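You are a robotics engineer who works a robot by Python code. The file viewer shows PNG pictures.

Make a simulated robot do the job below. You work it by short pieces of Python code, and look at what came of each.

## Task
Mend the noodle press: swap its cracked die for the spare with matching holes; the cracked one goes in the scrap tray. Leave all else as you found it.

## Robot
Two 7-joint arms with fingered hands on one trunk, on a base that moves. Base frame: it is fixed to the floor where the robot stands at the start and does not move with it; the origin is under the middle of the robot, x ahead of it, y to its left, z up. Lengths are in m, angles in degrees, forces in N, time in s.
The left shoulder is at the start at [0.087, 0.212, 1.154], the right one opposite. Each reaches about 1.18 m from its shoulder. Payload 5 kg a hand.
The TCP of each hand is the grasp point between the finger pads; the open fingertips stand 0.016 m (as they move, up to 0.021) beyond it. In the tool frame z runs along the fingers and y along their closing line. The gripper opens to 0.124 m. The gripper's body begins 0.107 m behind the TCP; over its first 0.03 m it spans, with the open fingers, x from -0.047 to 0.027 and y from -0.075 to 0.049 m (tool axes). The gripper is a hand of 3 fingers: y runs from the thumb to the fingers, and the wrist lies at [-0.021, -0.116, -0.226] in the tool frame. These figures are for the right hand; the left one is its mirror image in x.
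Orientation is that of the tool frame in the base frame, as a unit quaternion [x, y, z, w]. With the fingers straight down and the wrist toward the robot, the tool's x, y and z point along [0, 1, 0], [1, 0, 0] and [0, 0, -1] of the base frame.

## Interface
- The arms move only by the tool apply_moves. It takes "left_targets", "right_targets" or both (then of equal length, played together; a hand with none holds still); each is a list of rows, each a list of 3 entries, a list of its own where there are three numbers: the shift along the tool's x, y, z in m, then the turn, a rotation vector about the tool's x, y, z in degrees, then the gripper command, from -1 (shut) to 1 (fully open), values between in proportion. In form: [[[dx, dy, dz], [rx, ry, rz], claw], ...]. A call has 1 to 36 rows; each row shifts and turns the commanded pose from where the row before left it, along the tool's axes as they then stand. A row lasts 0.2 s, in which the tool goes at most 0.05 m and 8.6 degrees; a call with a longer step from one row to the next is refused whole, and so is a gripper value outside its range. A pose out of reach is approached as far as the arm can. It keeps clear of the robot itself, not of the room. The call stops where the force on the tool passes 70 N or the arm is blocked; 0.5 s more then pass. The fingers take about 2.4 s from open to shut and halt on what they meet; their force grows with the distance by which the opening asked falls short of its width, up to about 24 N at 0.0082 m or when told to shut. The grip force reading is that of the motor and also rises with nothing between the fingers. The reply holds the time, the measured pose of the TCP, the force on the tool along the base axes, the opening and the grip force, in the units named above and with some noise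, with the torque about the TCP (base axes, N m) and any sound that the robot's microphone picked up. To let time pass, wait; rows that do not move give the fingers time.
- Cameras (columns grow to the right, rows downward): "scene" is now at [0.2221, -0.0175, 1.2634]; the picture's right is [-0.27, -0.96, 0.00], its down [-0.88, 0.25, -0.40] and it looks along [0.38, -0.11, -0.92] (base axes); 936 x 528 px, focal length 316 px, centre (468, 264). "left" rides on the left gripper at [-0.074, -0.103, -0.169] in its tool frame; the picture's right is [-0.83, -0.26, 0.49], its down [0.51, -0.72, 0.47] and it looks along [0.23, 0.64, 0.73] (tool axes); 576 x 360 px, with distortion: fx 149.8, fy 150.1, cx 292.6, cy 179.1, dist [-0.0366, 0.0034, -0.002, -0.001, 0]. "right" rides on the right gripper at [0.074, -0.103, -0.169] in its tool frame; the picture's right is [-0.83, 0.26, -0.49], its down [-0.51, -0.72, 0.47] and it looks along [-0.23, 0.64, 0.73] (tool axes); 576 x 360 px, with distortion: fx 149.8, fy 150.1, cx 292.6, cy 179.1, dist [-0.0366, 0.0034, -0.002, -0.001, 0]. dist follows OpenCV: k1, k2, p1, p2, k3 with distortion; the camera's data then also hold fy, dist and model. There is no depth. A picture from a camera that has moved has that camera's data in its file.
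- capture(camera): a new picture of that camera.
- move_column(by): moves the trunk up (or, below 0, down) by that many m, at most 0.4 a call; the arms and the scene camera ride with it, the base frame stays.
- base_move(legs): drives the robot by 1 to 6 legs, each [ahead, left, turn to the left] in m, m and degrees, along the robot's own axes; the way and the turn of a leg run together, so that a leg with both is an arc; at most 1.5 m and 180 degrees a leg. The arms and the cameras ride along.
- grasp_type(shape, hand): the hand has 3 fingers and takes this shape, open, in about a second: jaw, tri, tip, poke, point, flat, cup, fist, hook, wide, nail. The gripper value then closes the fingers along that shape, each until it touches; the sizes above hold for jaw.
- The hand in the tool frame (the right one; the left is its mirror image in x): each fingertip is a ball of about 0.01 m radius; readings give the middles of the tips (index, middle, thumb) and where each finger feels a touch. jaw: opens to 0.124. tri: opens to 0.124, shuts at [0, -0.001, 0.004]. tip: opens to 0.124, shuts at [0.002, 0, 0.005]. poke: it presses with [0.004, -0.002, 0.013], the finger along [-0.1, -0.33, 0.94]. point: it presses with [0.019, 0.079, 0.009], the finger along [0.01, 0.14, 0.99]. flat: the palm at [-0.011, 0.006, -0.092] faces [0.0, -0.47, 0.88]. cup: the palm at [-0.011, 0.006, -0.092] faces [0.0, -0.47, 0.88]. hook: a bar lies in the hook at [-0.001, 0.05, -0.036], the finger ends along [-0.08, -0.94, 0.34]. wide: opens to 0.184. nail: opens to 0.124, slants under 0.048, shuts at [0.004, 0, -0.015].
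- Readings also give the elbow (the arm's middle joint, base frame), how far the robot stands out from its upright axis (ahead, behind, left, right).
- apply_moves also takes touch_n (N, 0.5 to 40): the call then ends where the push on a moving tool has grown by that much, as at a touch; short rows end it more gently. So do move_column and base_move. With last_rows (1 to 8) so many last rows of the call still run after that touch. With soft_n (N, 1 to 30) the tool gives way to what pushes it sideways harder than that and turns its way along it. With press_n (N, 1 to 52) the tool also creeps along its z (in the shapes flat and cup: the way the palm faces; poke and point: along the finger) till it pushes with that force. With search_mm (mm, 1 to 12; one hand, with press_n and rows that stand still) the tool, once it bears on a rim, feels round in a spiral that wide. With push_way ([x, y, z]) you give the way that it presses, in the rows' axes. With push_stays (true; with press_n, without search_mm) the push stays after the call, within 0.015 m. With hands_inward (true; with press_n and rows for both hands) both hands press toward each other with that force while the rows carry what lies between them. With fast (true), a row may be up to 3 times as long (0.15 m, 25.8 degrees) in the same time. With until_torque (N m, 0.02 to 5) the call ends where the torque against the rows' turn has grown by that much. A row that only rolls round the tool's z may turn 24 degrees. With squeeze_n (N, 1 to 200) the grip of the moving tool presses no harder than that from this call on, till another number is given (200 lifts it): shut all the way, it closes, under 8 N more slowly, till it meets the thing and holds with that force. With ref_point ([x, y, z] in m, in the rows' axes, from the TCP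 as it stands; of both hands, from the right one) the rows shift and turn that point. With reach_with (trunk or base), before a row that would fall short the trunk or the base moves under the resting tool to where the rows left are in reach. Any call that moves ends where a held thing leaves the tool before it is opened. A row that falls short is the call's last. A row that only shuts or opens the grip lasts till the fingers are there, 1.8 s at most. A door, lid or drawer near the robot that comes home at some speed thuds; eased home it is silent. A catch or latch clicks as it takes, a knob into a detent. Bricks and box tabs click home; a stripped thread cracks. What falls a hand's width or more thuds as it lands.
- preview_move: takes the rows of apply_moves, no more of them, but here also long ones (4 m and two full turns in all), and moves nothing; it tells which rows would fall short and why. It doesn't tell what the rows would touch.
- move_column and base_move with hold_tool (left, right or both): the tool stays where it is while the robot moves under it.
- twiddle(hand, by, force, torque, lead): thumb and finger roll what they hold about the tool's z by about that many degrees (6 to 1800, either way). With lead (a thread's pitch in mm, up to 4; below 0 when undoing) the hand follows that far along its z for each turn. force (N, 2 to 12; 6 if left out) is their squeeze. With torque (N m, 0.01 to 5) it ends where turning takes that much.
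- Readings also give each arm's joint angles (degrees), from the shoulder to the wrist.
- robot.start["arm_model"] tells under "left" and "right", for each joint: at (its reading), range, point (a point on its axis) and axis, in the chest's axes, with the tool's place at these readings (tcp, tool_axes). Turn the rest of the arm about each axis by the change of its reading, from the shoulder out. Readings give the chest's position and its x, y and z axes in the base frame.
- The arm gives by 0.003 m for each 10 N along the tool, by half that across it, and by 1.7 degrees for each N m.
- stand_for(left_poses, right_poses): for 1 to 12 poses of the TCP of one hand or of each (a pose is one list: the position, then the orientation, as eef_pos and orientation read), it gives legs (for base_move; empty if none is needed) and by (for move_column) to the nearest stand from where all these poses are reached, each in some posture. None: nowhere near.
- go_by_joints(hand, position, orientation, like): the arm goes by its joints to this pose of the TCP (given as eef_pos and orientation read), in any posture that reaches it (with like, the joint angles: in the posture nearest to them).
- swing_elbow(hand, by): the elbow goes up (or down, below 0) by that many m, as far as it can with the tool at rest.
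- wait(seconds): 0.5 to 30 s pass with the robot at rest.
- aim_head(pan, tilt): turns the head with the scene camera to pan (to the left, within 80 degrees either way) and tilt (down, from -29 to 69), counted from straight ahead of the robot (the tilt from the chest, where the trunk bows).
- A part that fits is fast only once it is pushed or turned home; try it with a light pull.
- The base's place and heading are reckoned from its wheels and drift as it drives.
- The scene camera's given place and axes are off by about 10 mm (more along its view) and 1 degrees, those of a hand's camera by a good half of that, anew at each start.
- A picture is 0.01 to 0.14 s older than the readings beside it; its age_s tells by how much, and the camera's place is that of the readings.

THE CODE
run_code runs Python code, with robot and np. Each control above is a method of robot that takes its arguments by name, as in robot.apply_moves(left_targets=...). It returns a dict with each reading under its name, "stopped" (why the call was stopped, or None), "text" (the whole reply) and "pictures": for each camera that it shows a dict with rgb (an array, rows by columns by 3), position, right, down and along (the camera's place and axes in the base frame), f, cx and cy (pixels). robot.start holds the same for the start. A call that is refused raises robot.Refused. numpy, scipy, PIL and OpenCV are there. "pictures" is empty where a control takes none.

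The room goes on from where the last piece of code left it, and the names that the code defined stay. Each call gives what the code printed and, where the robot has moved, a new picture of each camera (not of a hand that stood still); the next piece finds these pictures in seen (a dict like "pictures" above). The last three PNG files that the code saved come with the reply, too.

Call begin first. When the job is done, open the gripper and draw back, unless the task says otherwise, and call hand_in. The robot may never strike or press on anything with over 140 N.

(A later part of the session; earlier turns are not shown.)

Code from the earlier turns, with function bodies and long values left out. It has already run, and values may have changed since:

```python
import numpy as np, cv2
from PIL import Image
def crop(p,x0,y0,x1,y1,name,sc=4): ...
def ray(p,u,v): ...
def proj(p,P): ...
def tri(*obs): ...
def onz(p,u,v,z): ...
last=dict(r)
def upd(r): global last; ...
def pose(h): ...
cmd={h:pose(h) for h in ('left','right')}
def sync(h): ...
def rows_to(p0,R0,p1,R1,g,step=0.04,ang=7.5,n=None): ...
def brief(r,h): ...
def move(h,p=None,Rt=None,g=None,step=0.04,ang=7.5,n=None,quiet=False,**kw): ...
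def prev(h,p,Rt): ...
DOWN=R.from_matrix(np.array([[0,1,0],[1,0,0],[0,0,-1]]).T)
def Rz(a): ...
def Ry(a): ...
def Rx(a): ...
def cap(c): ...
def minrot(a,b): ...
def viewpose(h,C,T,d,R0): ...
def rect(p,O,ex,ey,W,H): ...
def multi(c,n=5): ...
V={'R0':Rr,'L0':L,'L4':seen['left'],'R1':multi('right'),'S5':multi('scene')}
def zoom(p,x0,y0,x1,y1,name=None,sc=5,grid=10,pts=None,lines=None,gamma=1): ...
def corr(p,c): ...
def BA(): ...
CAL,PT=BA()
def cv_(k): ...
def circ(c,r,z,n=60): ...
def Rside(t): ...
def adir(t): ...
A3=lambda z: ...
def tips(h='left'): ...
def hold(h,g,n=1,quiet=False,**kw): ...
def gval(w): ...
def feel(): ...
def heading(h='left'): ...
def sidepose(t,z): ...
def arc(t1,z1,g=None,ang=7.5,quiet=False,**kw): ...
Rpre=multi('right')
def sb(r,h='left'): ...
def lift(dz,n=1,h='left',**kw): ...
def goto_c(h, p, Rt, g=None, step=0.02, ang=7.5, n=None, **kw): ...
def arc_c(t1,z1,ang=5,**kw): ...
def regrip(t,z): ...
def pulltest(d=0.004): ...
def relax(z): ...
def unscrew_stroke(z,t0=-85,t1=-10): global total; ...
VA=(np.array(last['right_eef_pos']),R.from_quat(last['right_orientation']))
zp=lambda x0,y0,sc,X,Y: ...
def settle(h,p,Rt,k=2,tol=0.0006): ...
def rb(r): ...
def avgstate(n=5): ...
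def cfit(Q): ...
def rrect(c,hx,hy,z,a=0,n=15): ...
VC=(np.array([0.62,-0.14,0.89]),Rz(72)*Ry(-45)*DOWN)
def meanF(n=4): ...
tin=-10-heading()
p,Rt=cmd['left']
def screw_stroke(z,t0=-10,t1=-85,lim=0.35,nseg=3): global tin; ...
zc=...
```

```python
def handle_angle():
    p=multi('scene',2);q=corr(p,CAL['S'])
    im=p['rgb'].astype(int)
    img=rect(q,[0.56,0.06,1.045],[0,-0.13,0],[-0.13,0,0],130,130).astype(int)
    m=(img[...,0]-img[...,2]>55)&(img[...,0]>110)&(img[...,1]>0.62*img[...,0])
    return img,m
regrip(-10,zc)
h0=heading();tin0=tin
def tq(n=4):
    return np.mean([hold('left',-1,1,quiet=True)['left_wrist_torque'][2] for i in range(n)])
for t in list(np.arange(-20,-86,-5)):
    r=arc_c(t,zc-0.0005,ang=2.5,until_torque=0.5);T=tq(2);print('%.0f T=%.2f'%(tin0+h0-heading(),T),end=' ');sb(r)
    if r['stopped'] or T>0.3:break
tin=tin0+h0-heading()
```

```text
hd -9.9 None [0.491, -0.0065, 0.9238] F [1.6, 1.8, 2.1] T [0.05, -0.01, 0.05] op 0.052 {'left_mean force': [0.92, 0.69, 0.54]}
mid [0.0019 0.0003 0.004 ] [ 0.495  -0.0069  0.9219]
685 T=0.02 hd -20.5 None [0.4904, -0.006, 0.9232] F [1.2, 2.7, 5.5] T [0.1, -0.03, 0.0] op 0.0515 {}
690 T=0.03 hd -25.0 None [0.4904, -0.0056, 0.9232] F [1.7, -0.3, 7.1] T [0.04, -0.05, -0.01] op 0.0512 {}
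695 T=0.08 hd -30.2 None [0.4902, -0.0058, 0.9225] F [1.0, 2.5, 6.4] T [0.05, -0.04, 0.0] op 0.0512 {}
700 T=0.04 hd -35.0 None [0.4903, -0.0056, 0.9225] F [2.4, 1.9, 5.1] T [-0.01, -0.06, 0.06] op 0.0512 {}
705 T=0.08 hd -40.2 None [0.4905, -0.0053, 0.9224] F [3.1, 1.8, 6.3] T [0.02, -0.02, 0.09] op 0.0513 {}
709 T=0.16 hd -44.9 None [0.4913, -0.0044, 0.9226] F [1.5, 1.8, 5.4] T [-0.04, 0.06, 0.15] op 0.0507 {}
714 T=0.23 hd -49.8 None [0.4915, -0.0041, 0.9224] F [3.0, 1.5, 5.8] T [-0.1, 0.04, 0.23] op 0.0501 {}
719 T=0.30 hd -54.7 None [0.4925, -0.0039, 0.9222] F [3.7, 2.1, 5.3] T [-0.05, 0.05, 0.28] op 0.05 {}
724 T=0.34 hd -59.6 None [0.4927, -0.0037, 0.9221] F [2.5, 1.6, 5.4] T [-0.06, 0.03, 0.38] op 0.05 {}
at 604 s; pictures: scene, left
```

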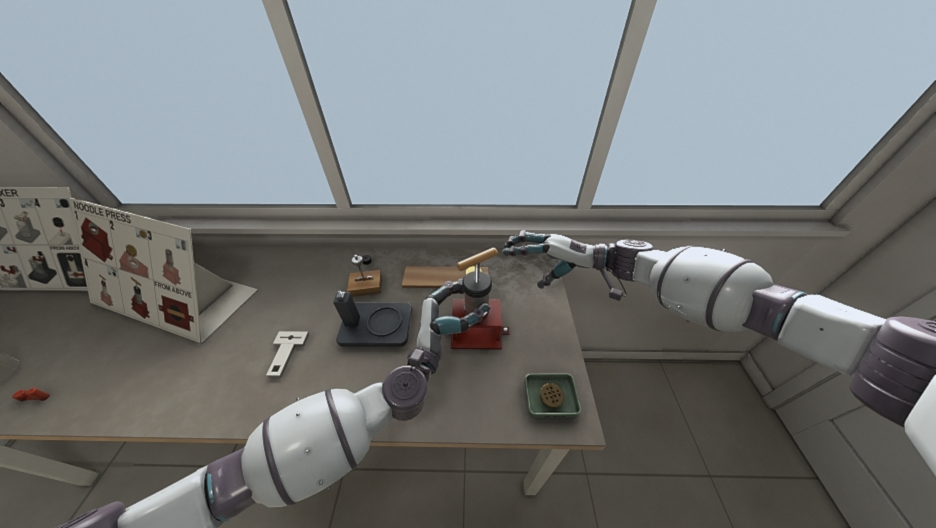

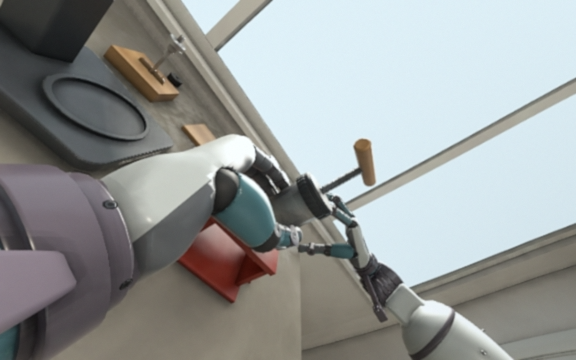

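```python
for t in (-63,-66,-69,-72,-75,-78):
    r=arc_c(t,zc-0.0003,ang=1.5,until_torque=0.4);T=tq(3);print('%.0f T=%.2f'%(tin0+h0-heading(),T),end=' ');sb(r)
    if r['stopped'] or T>0.5:break
tin=tin0+h0-heading();tips()
```

```text
727 T=0.38 hd -62.6 None [0.4927, -0.0041, 0.9234] F [1.8, 1.2, 4.1] T [0.0, -0.06, 0.32] op 0.0499 {}
730 T=0.36 hd -65.5 None [0.4929, -0.004, 0.9233] F [1.6, 1.2, 3.4] T [-0.01, -0.01, 0.33] op 0.0499 {}
733 T=0.41 hd -68.6 None [0.4929, -0.0039, 0.9234] F [2.0, 1.0, 3.8] T [0.01, -0.02, 0.4] op 0.0497 {}
736 T=0.48 hd -71.2 None [0.4932, -0.0036, 0.9231] F [0.8, 0.3, 3.5] T [-0.01, -0.06, 0.48] op 0.0492 {}
739 T=0.60 hd -74.3 None [0.4936, -0.0037, 0.9226] F [-0.5, 0.3, 3.6] T [-0.02, 0.03, 0.56] op 0.0489 {}
tips tool [[-0.0085, 0.035, 0.005], [0.0149, 0.0356, 0.0054], [-0.0007, -0.0362, 0.0027]] base [[0.5286, 0.001, 0.9311], [0.5294, 0.0007, 0.9077], [0.4595, -0.0161, 0.9233]]
at 612 s; pictures: scene, left
```

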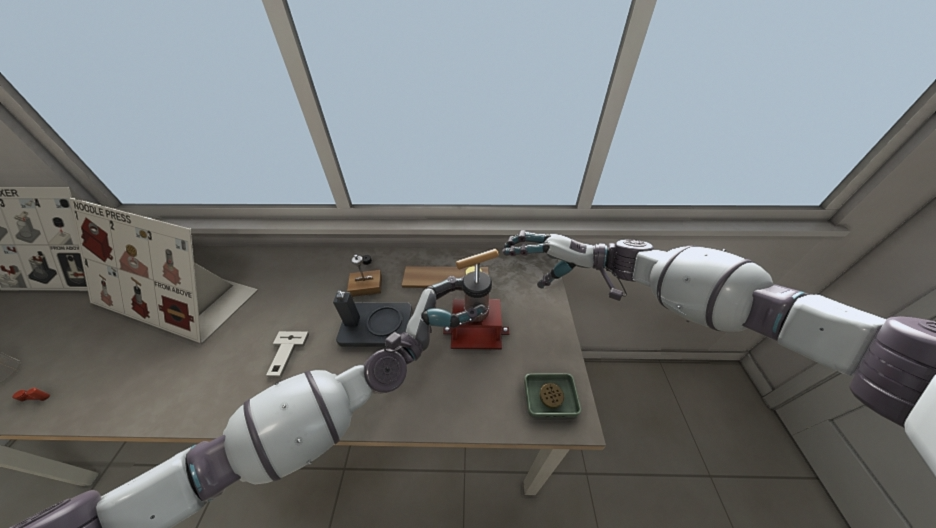

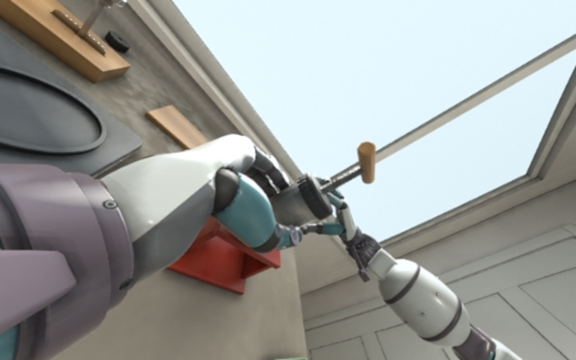

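```python
A_=multi('right')
r=arc_c(-77,zc-0.0003,ang=1,until_torque=0.2);T=tq(3);print('T=%.2f'%T,end=' ');sb(r)
B_=multi('right')
I=Image.new('RGB',(1400,800))
for i,k in enumerate((A_,B_)): I.paste(zoom(k,220,35,290,115,None,10),(700*i,0))
I.save('a.png')
def hend(p):
    im=p['rgb'][35:80,230:290].astype(float);m=((im[...,0]>225)&(im[...,0]-im[...,2]>25));ys,xs=np.nonzero(m);return xs.mean()+230,ys.mean()+35,len(xs)
print(hend(A_),hend(B_))
q=corr(A_,CAL['R'])
for a in (0,10,20,22): print(a,proj(q,np.array([.4948,-.0075,1.048])+Rz(a).apply([0,-0.045,0])))
```

```text
T=0.59 hd -76.2 None [0.494, -0.0038, 0.9222] F [-0.4, 1.4, 3.9] T [-0.04, -0.05, 0.65] op 0.0484 {}
(np.float64(267.3333333333333), np.float64(65.39285714285714), 84) (np.float64(267.3058823529412), np.float64(65.30588235294118), 85)
0 [[258.32609404  55.69747071]]
10 [[262.89269042  60.36435972]]
20 [[266.89725045  65.0239379 ]]
22 [[267.61839939  65.93703318]]
at 613 s; pictures: scene, a.png
```

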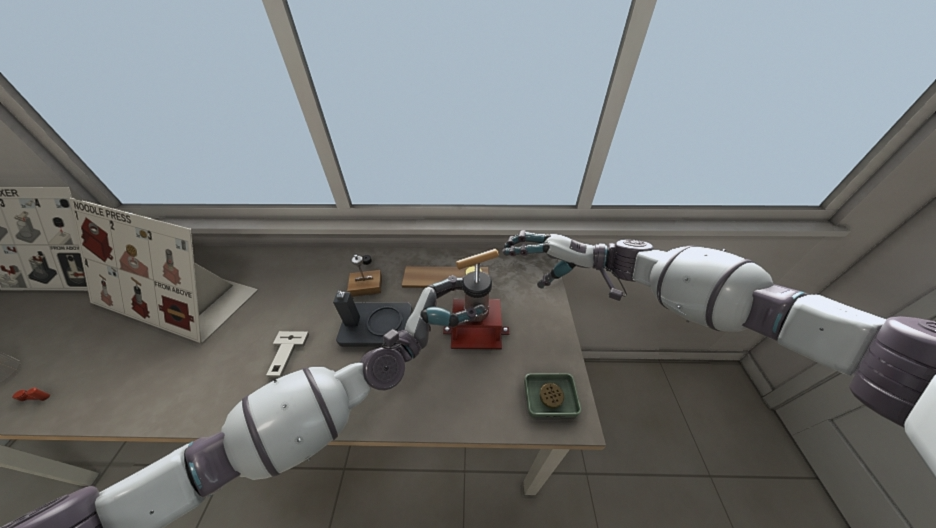

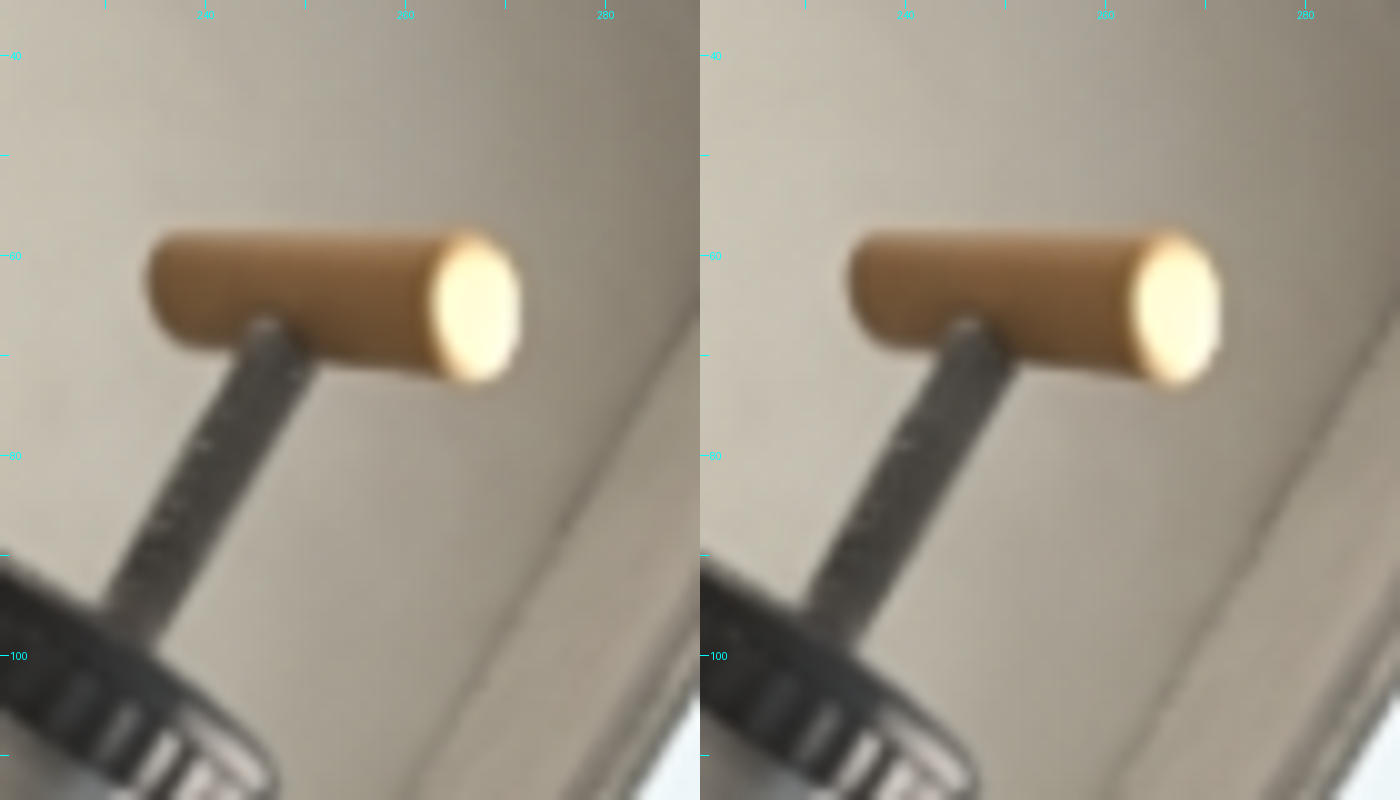

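```python
r=hold('left',gval(0.07),2,quiet=True);r=hold('left',1,2,quiet=True);sb(r)
p,Rt=pose('left')
r=move('left',p-0.11*adir(heading()),Rt,step=0.015,quiet=True);sb(r)
p,Rt=pose('left')
r=move('left',p+[-0.02,0.03,0.16],Rt,step=0.025,quiet=True);sb(r)
r=move('right',VC[0]+[0,-0.05,0.08],VC[1],quiet=True)
r=move('right',[0.56,-0.24,0.98],Rz(30)*Ry(-20)*DOWN,quiet=True)
r=move('right',*VA,quiet=True);settle('right',*VA,3);brief(last,'right');print(VA[0])
Rend=multi('right')
a=zoom(Rpre,0,60,200,250,None,4);b=zoom(Rend,0,60,200,250,None,4)
I=Image.new('RGB',(1600,760));I.paste(a,(0,0));I.paste(b,(800,0));I.save('a.png')
Send=multi('scene')
a=zoom(V['S7'],250,230,610,440,None,3);b=zoom(Send,250,230,610,440,None,3)
I=Image.new('RGB',(1080,1260));I.paste(a,(0,0));I.paste(b,(0,630));I.save('b.png')
```

```text
hd -75.8 None [0.4939, -0.0018, 0.9208] F [0.2, -0.3, -0.4] T [0.04, 0.0, 0.02] op 0.1171 {'left_mean force': [0.05, -0.06, 0.05]}
hd -77.1 None [0.4687, 0.1019, 0.922] F [-0.2, 0.1, -0.1] T [-0.01, 0.0, 0.01] op 0.1171 {}
hd -77.3 None [0.4479, 0.1324, 1.0801] F [-0.6, 0.3, -0.5] T [-0.01, 0.02, 0.02] op 0.1171 {}
t 633.4 stop None | pos [0.5511, -0.2411, 0.9607] q [0.674, 0.739, 0.002, 0.006] F [0.0, 0.5, -0.3] T [0.03, 0.0, 0.01] open 0.1221 gf 0.0 elb [0.203, -0.5765, 1.4062] J [121.2, 52.5, -131.6, 113.2, 43.9, -44.2, 80.3]
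   extra {'left_mean force': [-0.25, -0.22, -0.14], 'right_mean force': [-0.29, -0.03, -0.24], "right joints allow a turn about the tool's z of": [120.0, -30.0]}
[ 0.5499 -0.241   0.9608]
at 634 s; pictures: scene, right, left, a.png, b.png
```

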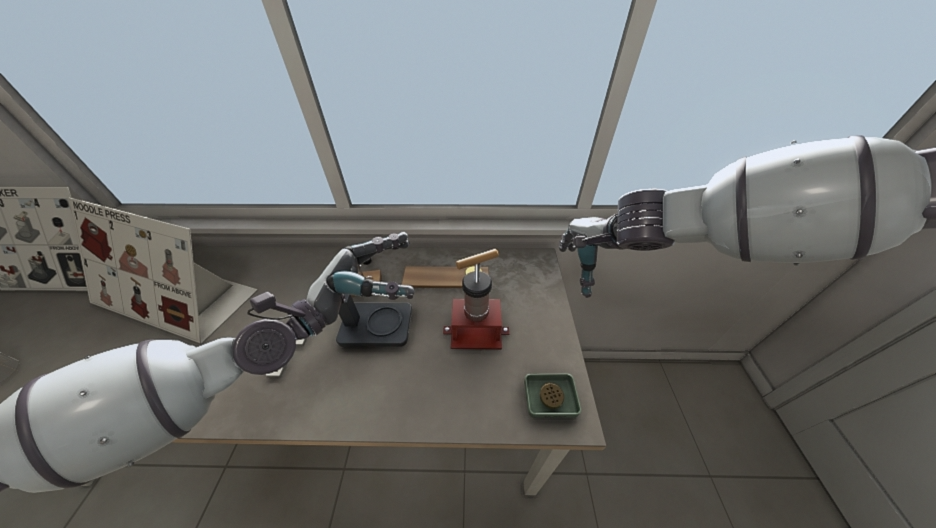

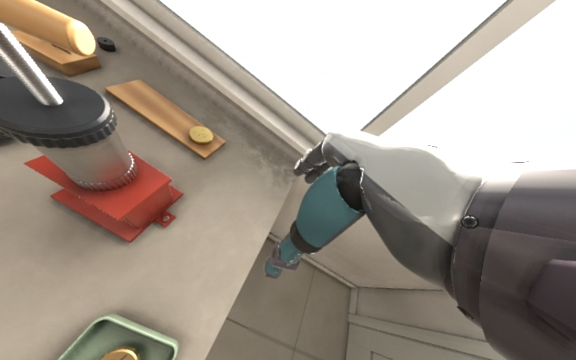

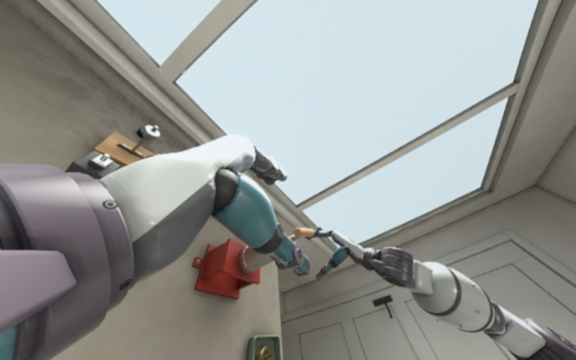

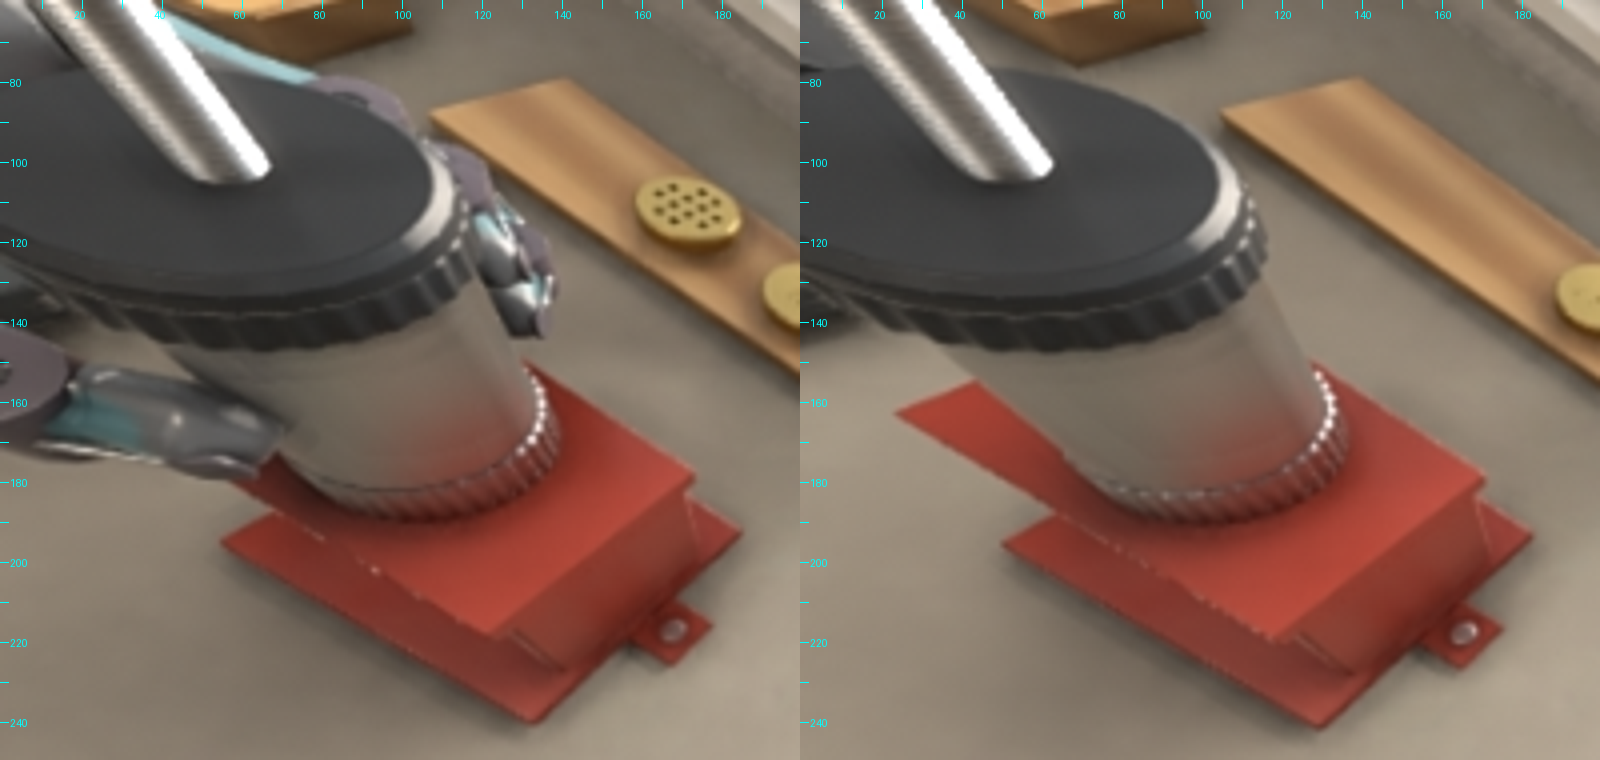

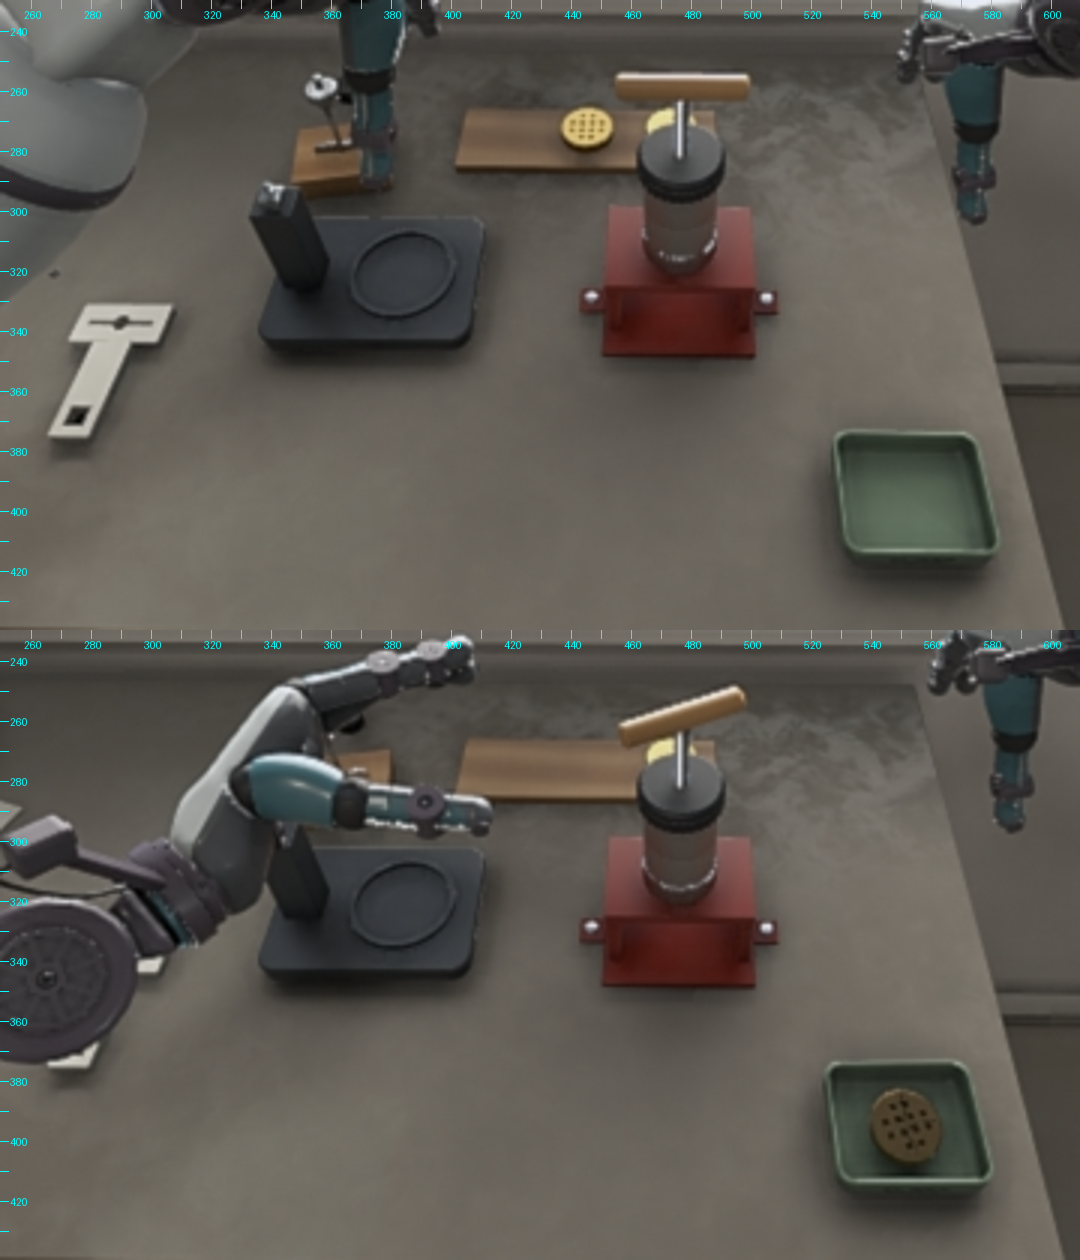

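```python
p,Rt=pose('right');r=move('right',p+[0,-0.05,0.12],Rt,quiet=True);rb(r)
p,Rt=pose('left');r=move('left',p+[0.0,0.10,0.16],Rt,quiet=True);sb(r)
r=upd(robot.wait(seconds=2));print(r['left_opening'],r['right_opening'])
```

```text
None [0.5509, -0.2939, 1.082] rot [-0.3 -0.6  5.3] F [-0.4, 0.6, -0.7] T [0.02, -0.02, 0.03] op 0.1221 gf 0.0 {}
hd -77.1 None [0.4476, 0.2323, 1.2399] F [0.1, -0.3, 0.8] T [-0.01, 0.0, 0.0] op 0.1171 {}
0.1171 0.1221
at 641 s; pictures: scene, right, left
```

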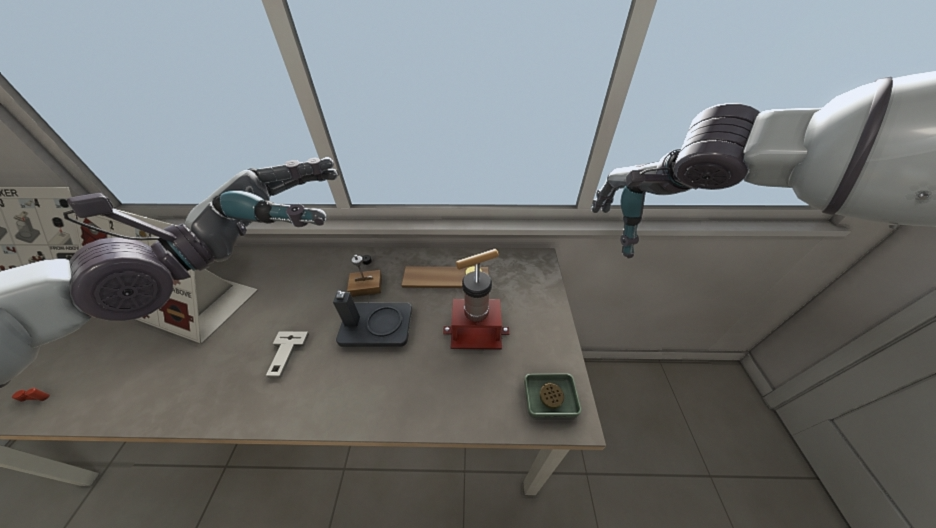

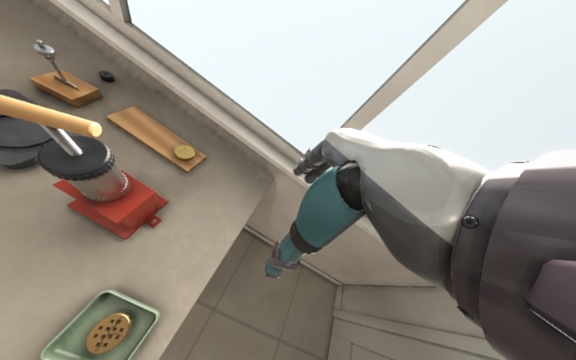

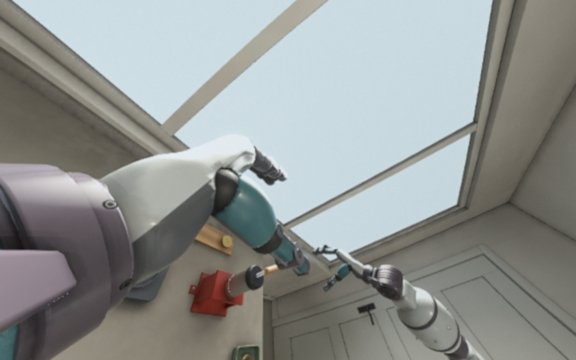

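Request:
hand_in()

```text
Handed in.
```

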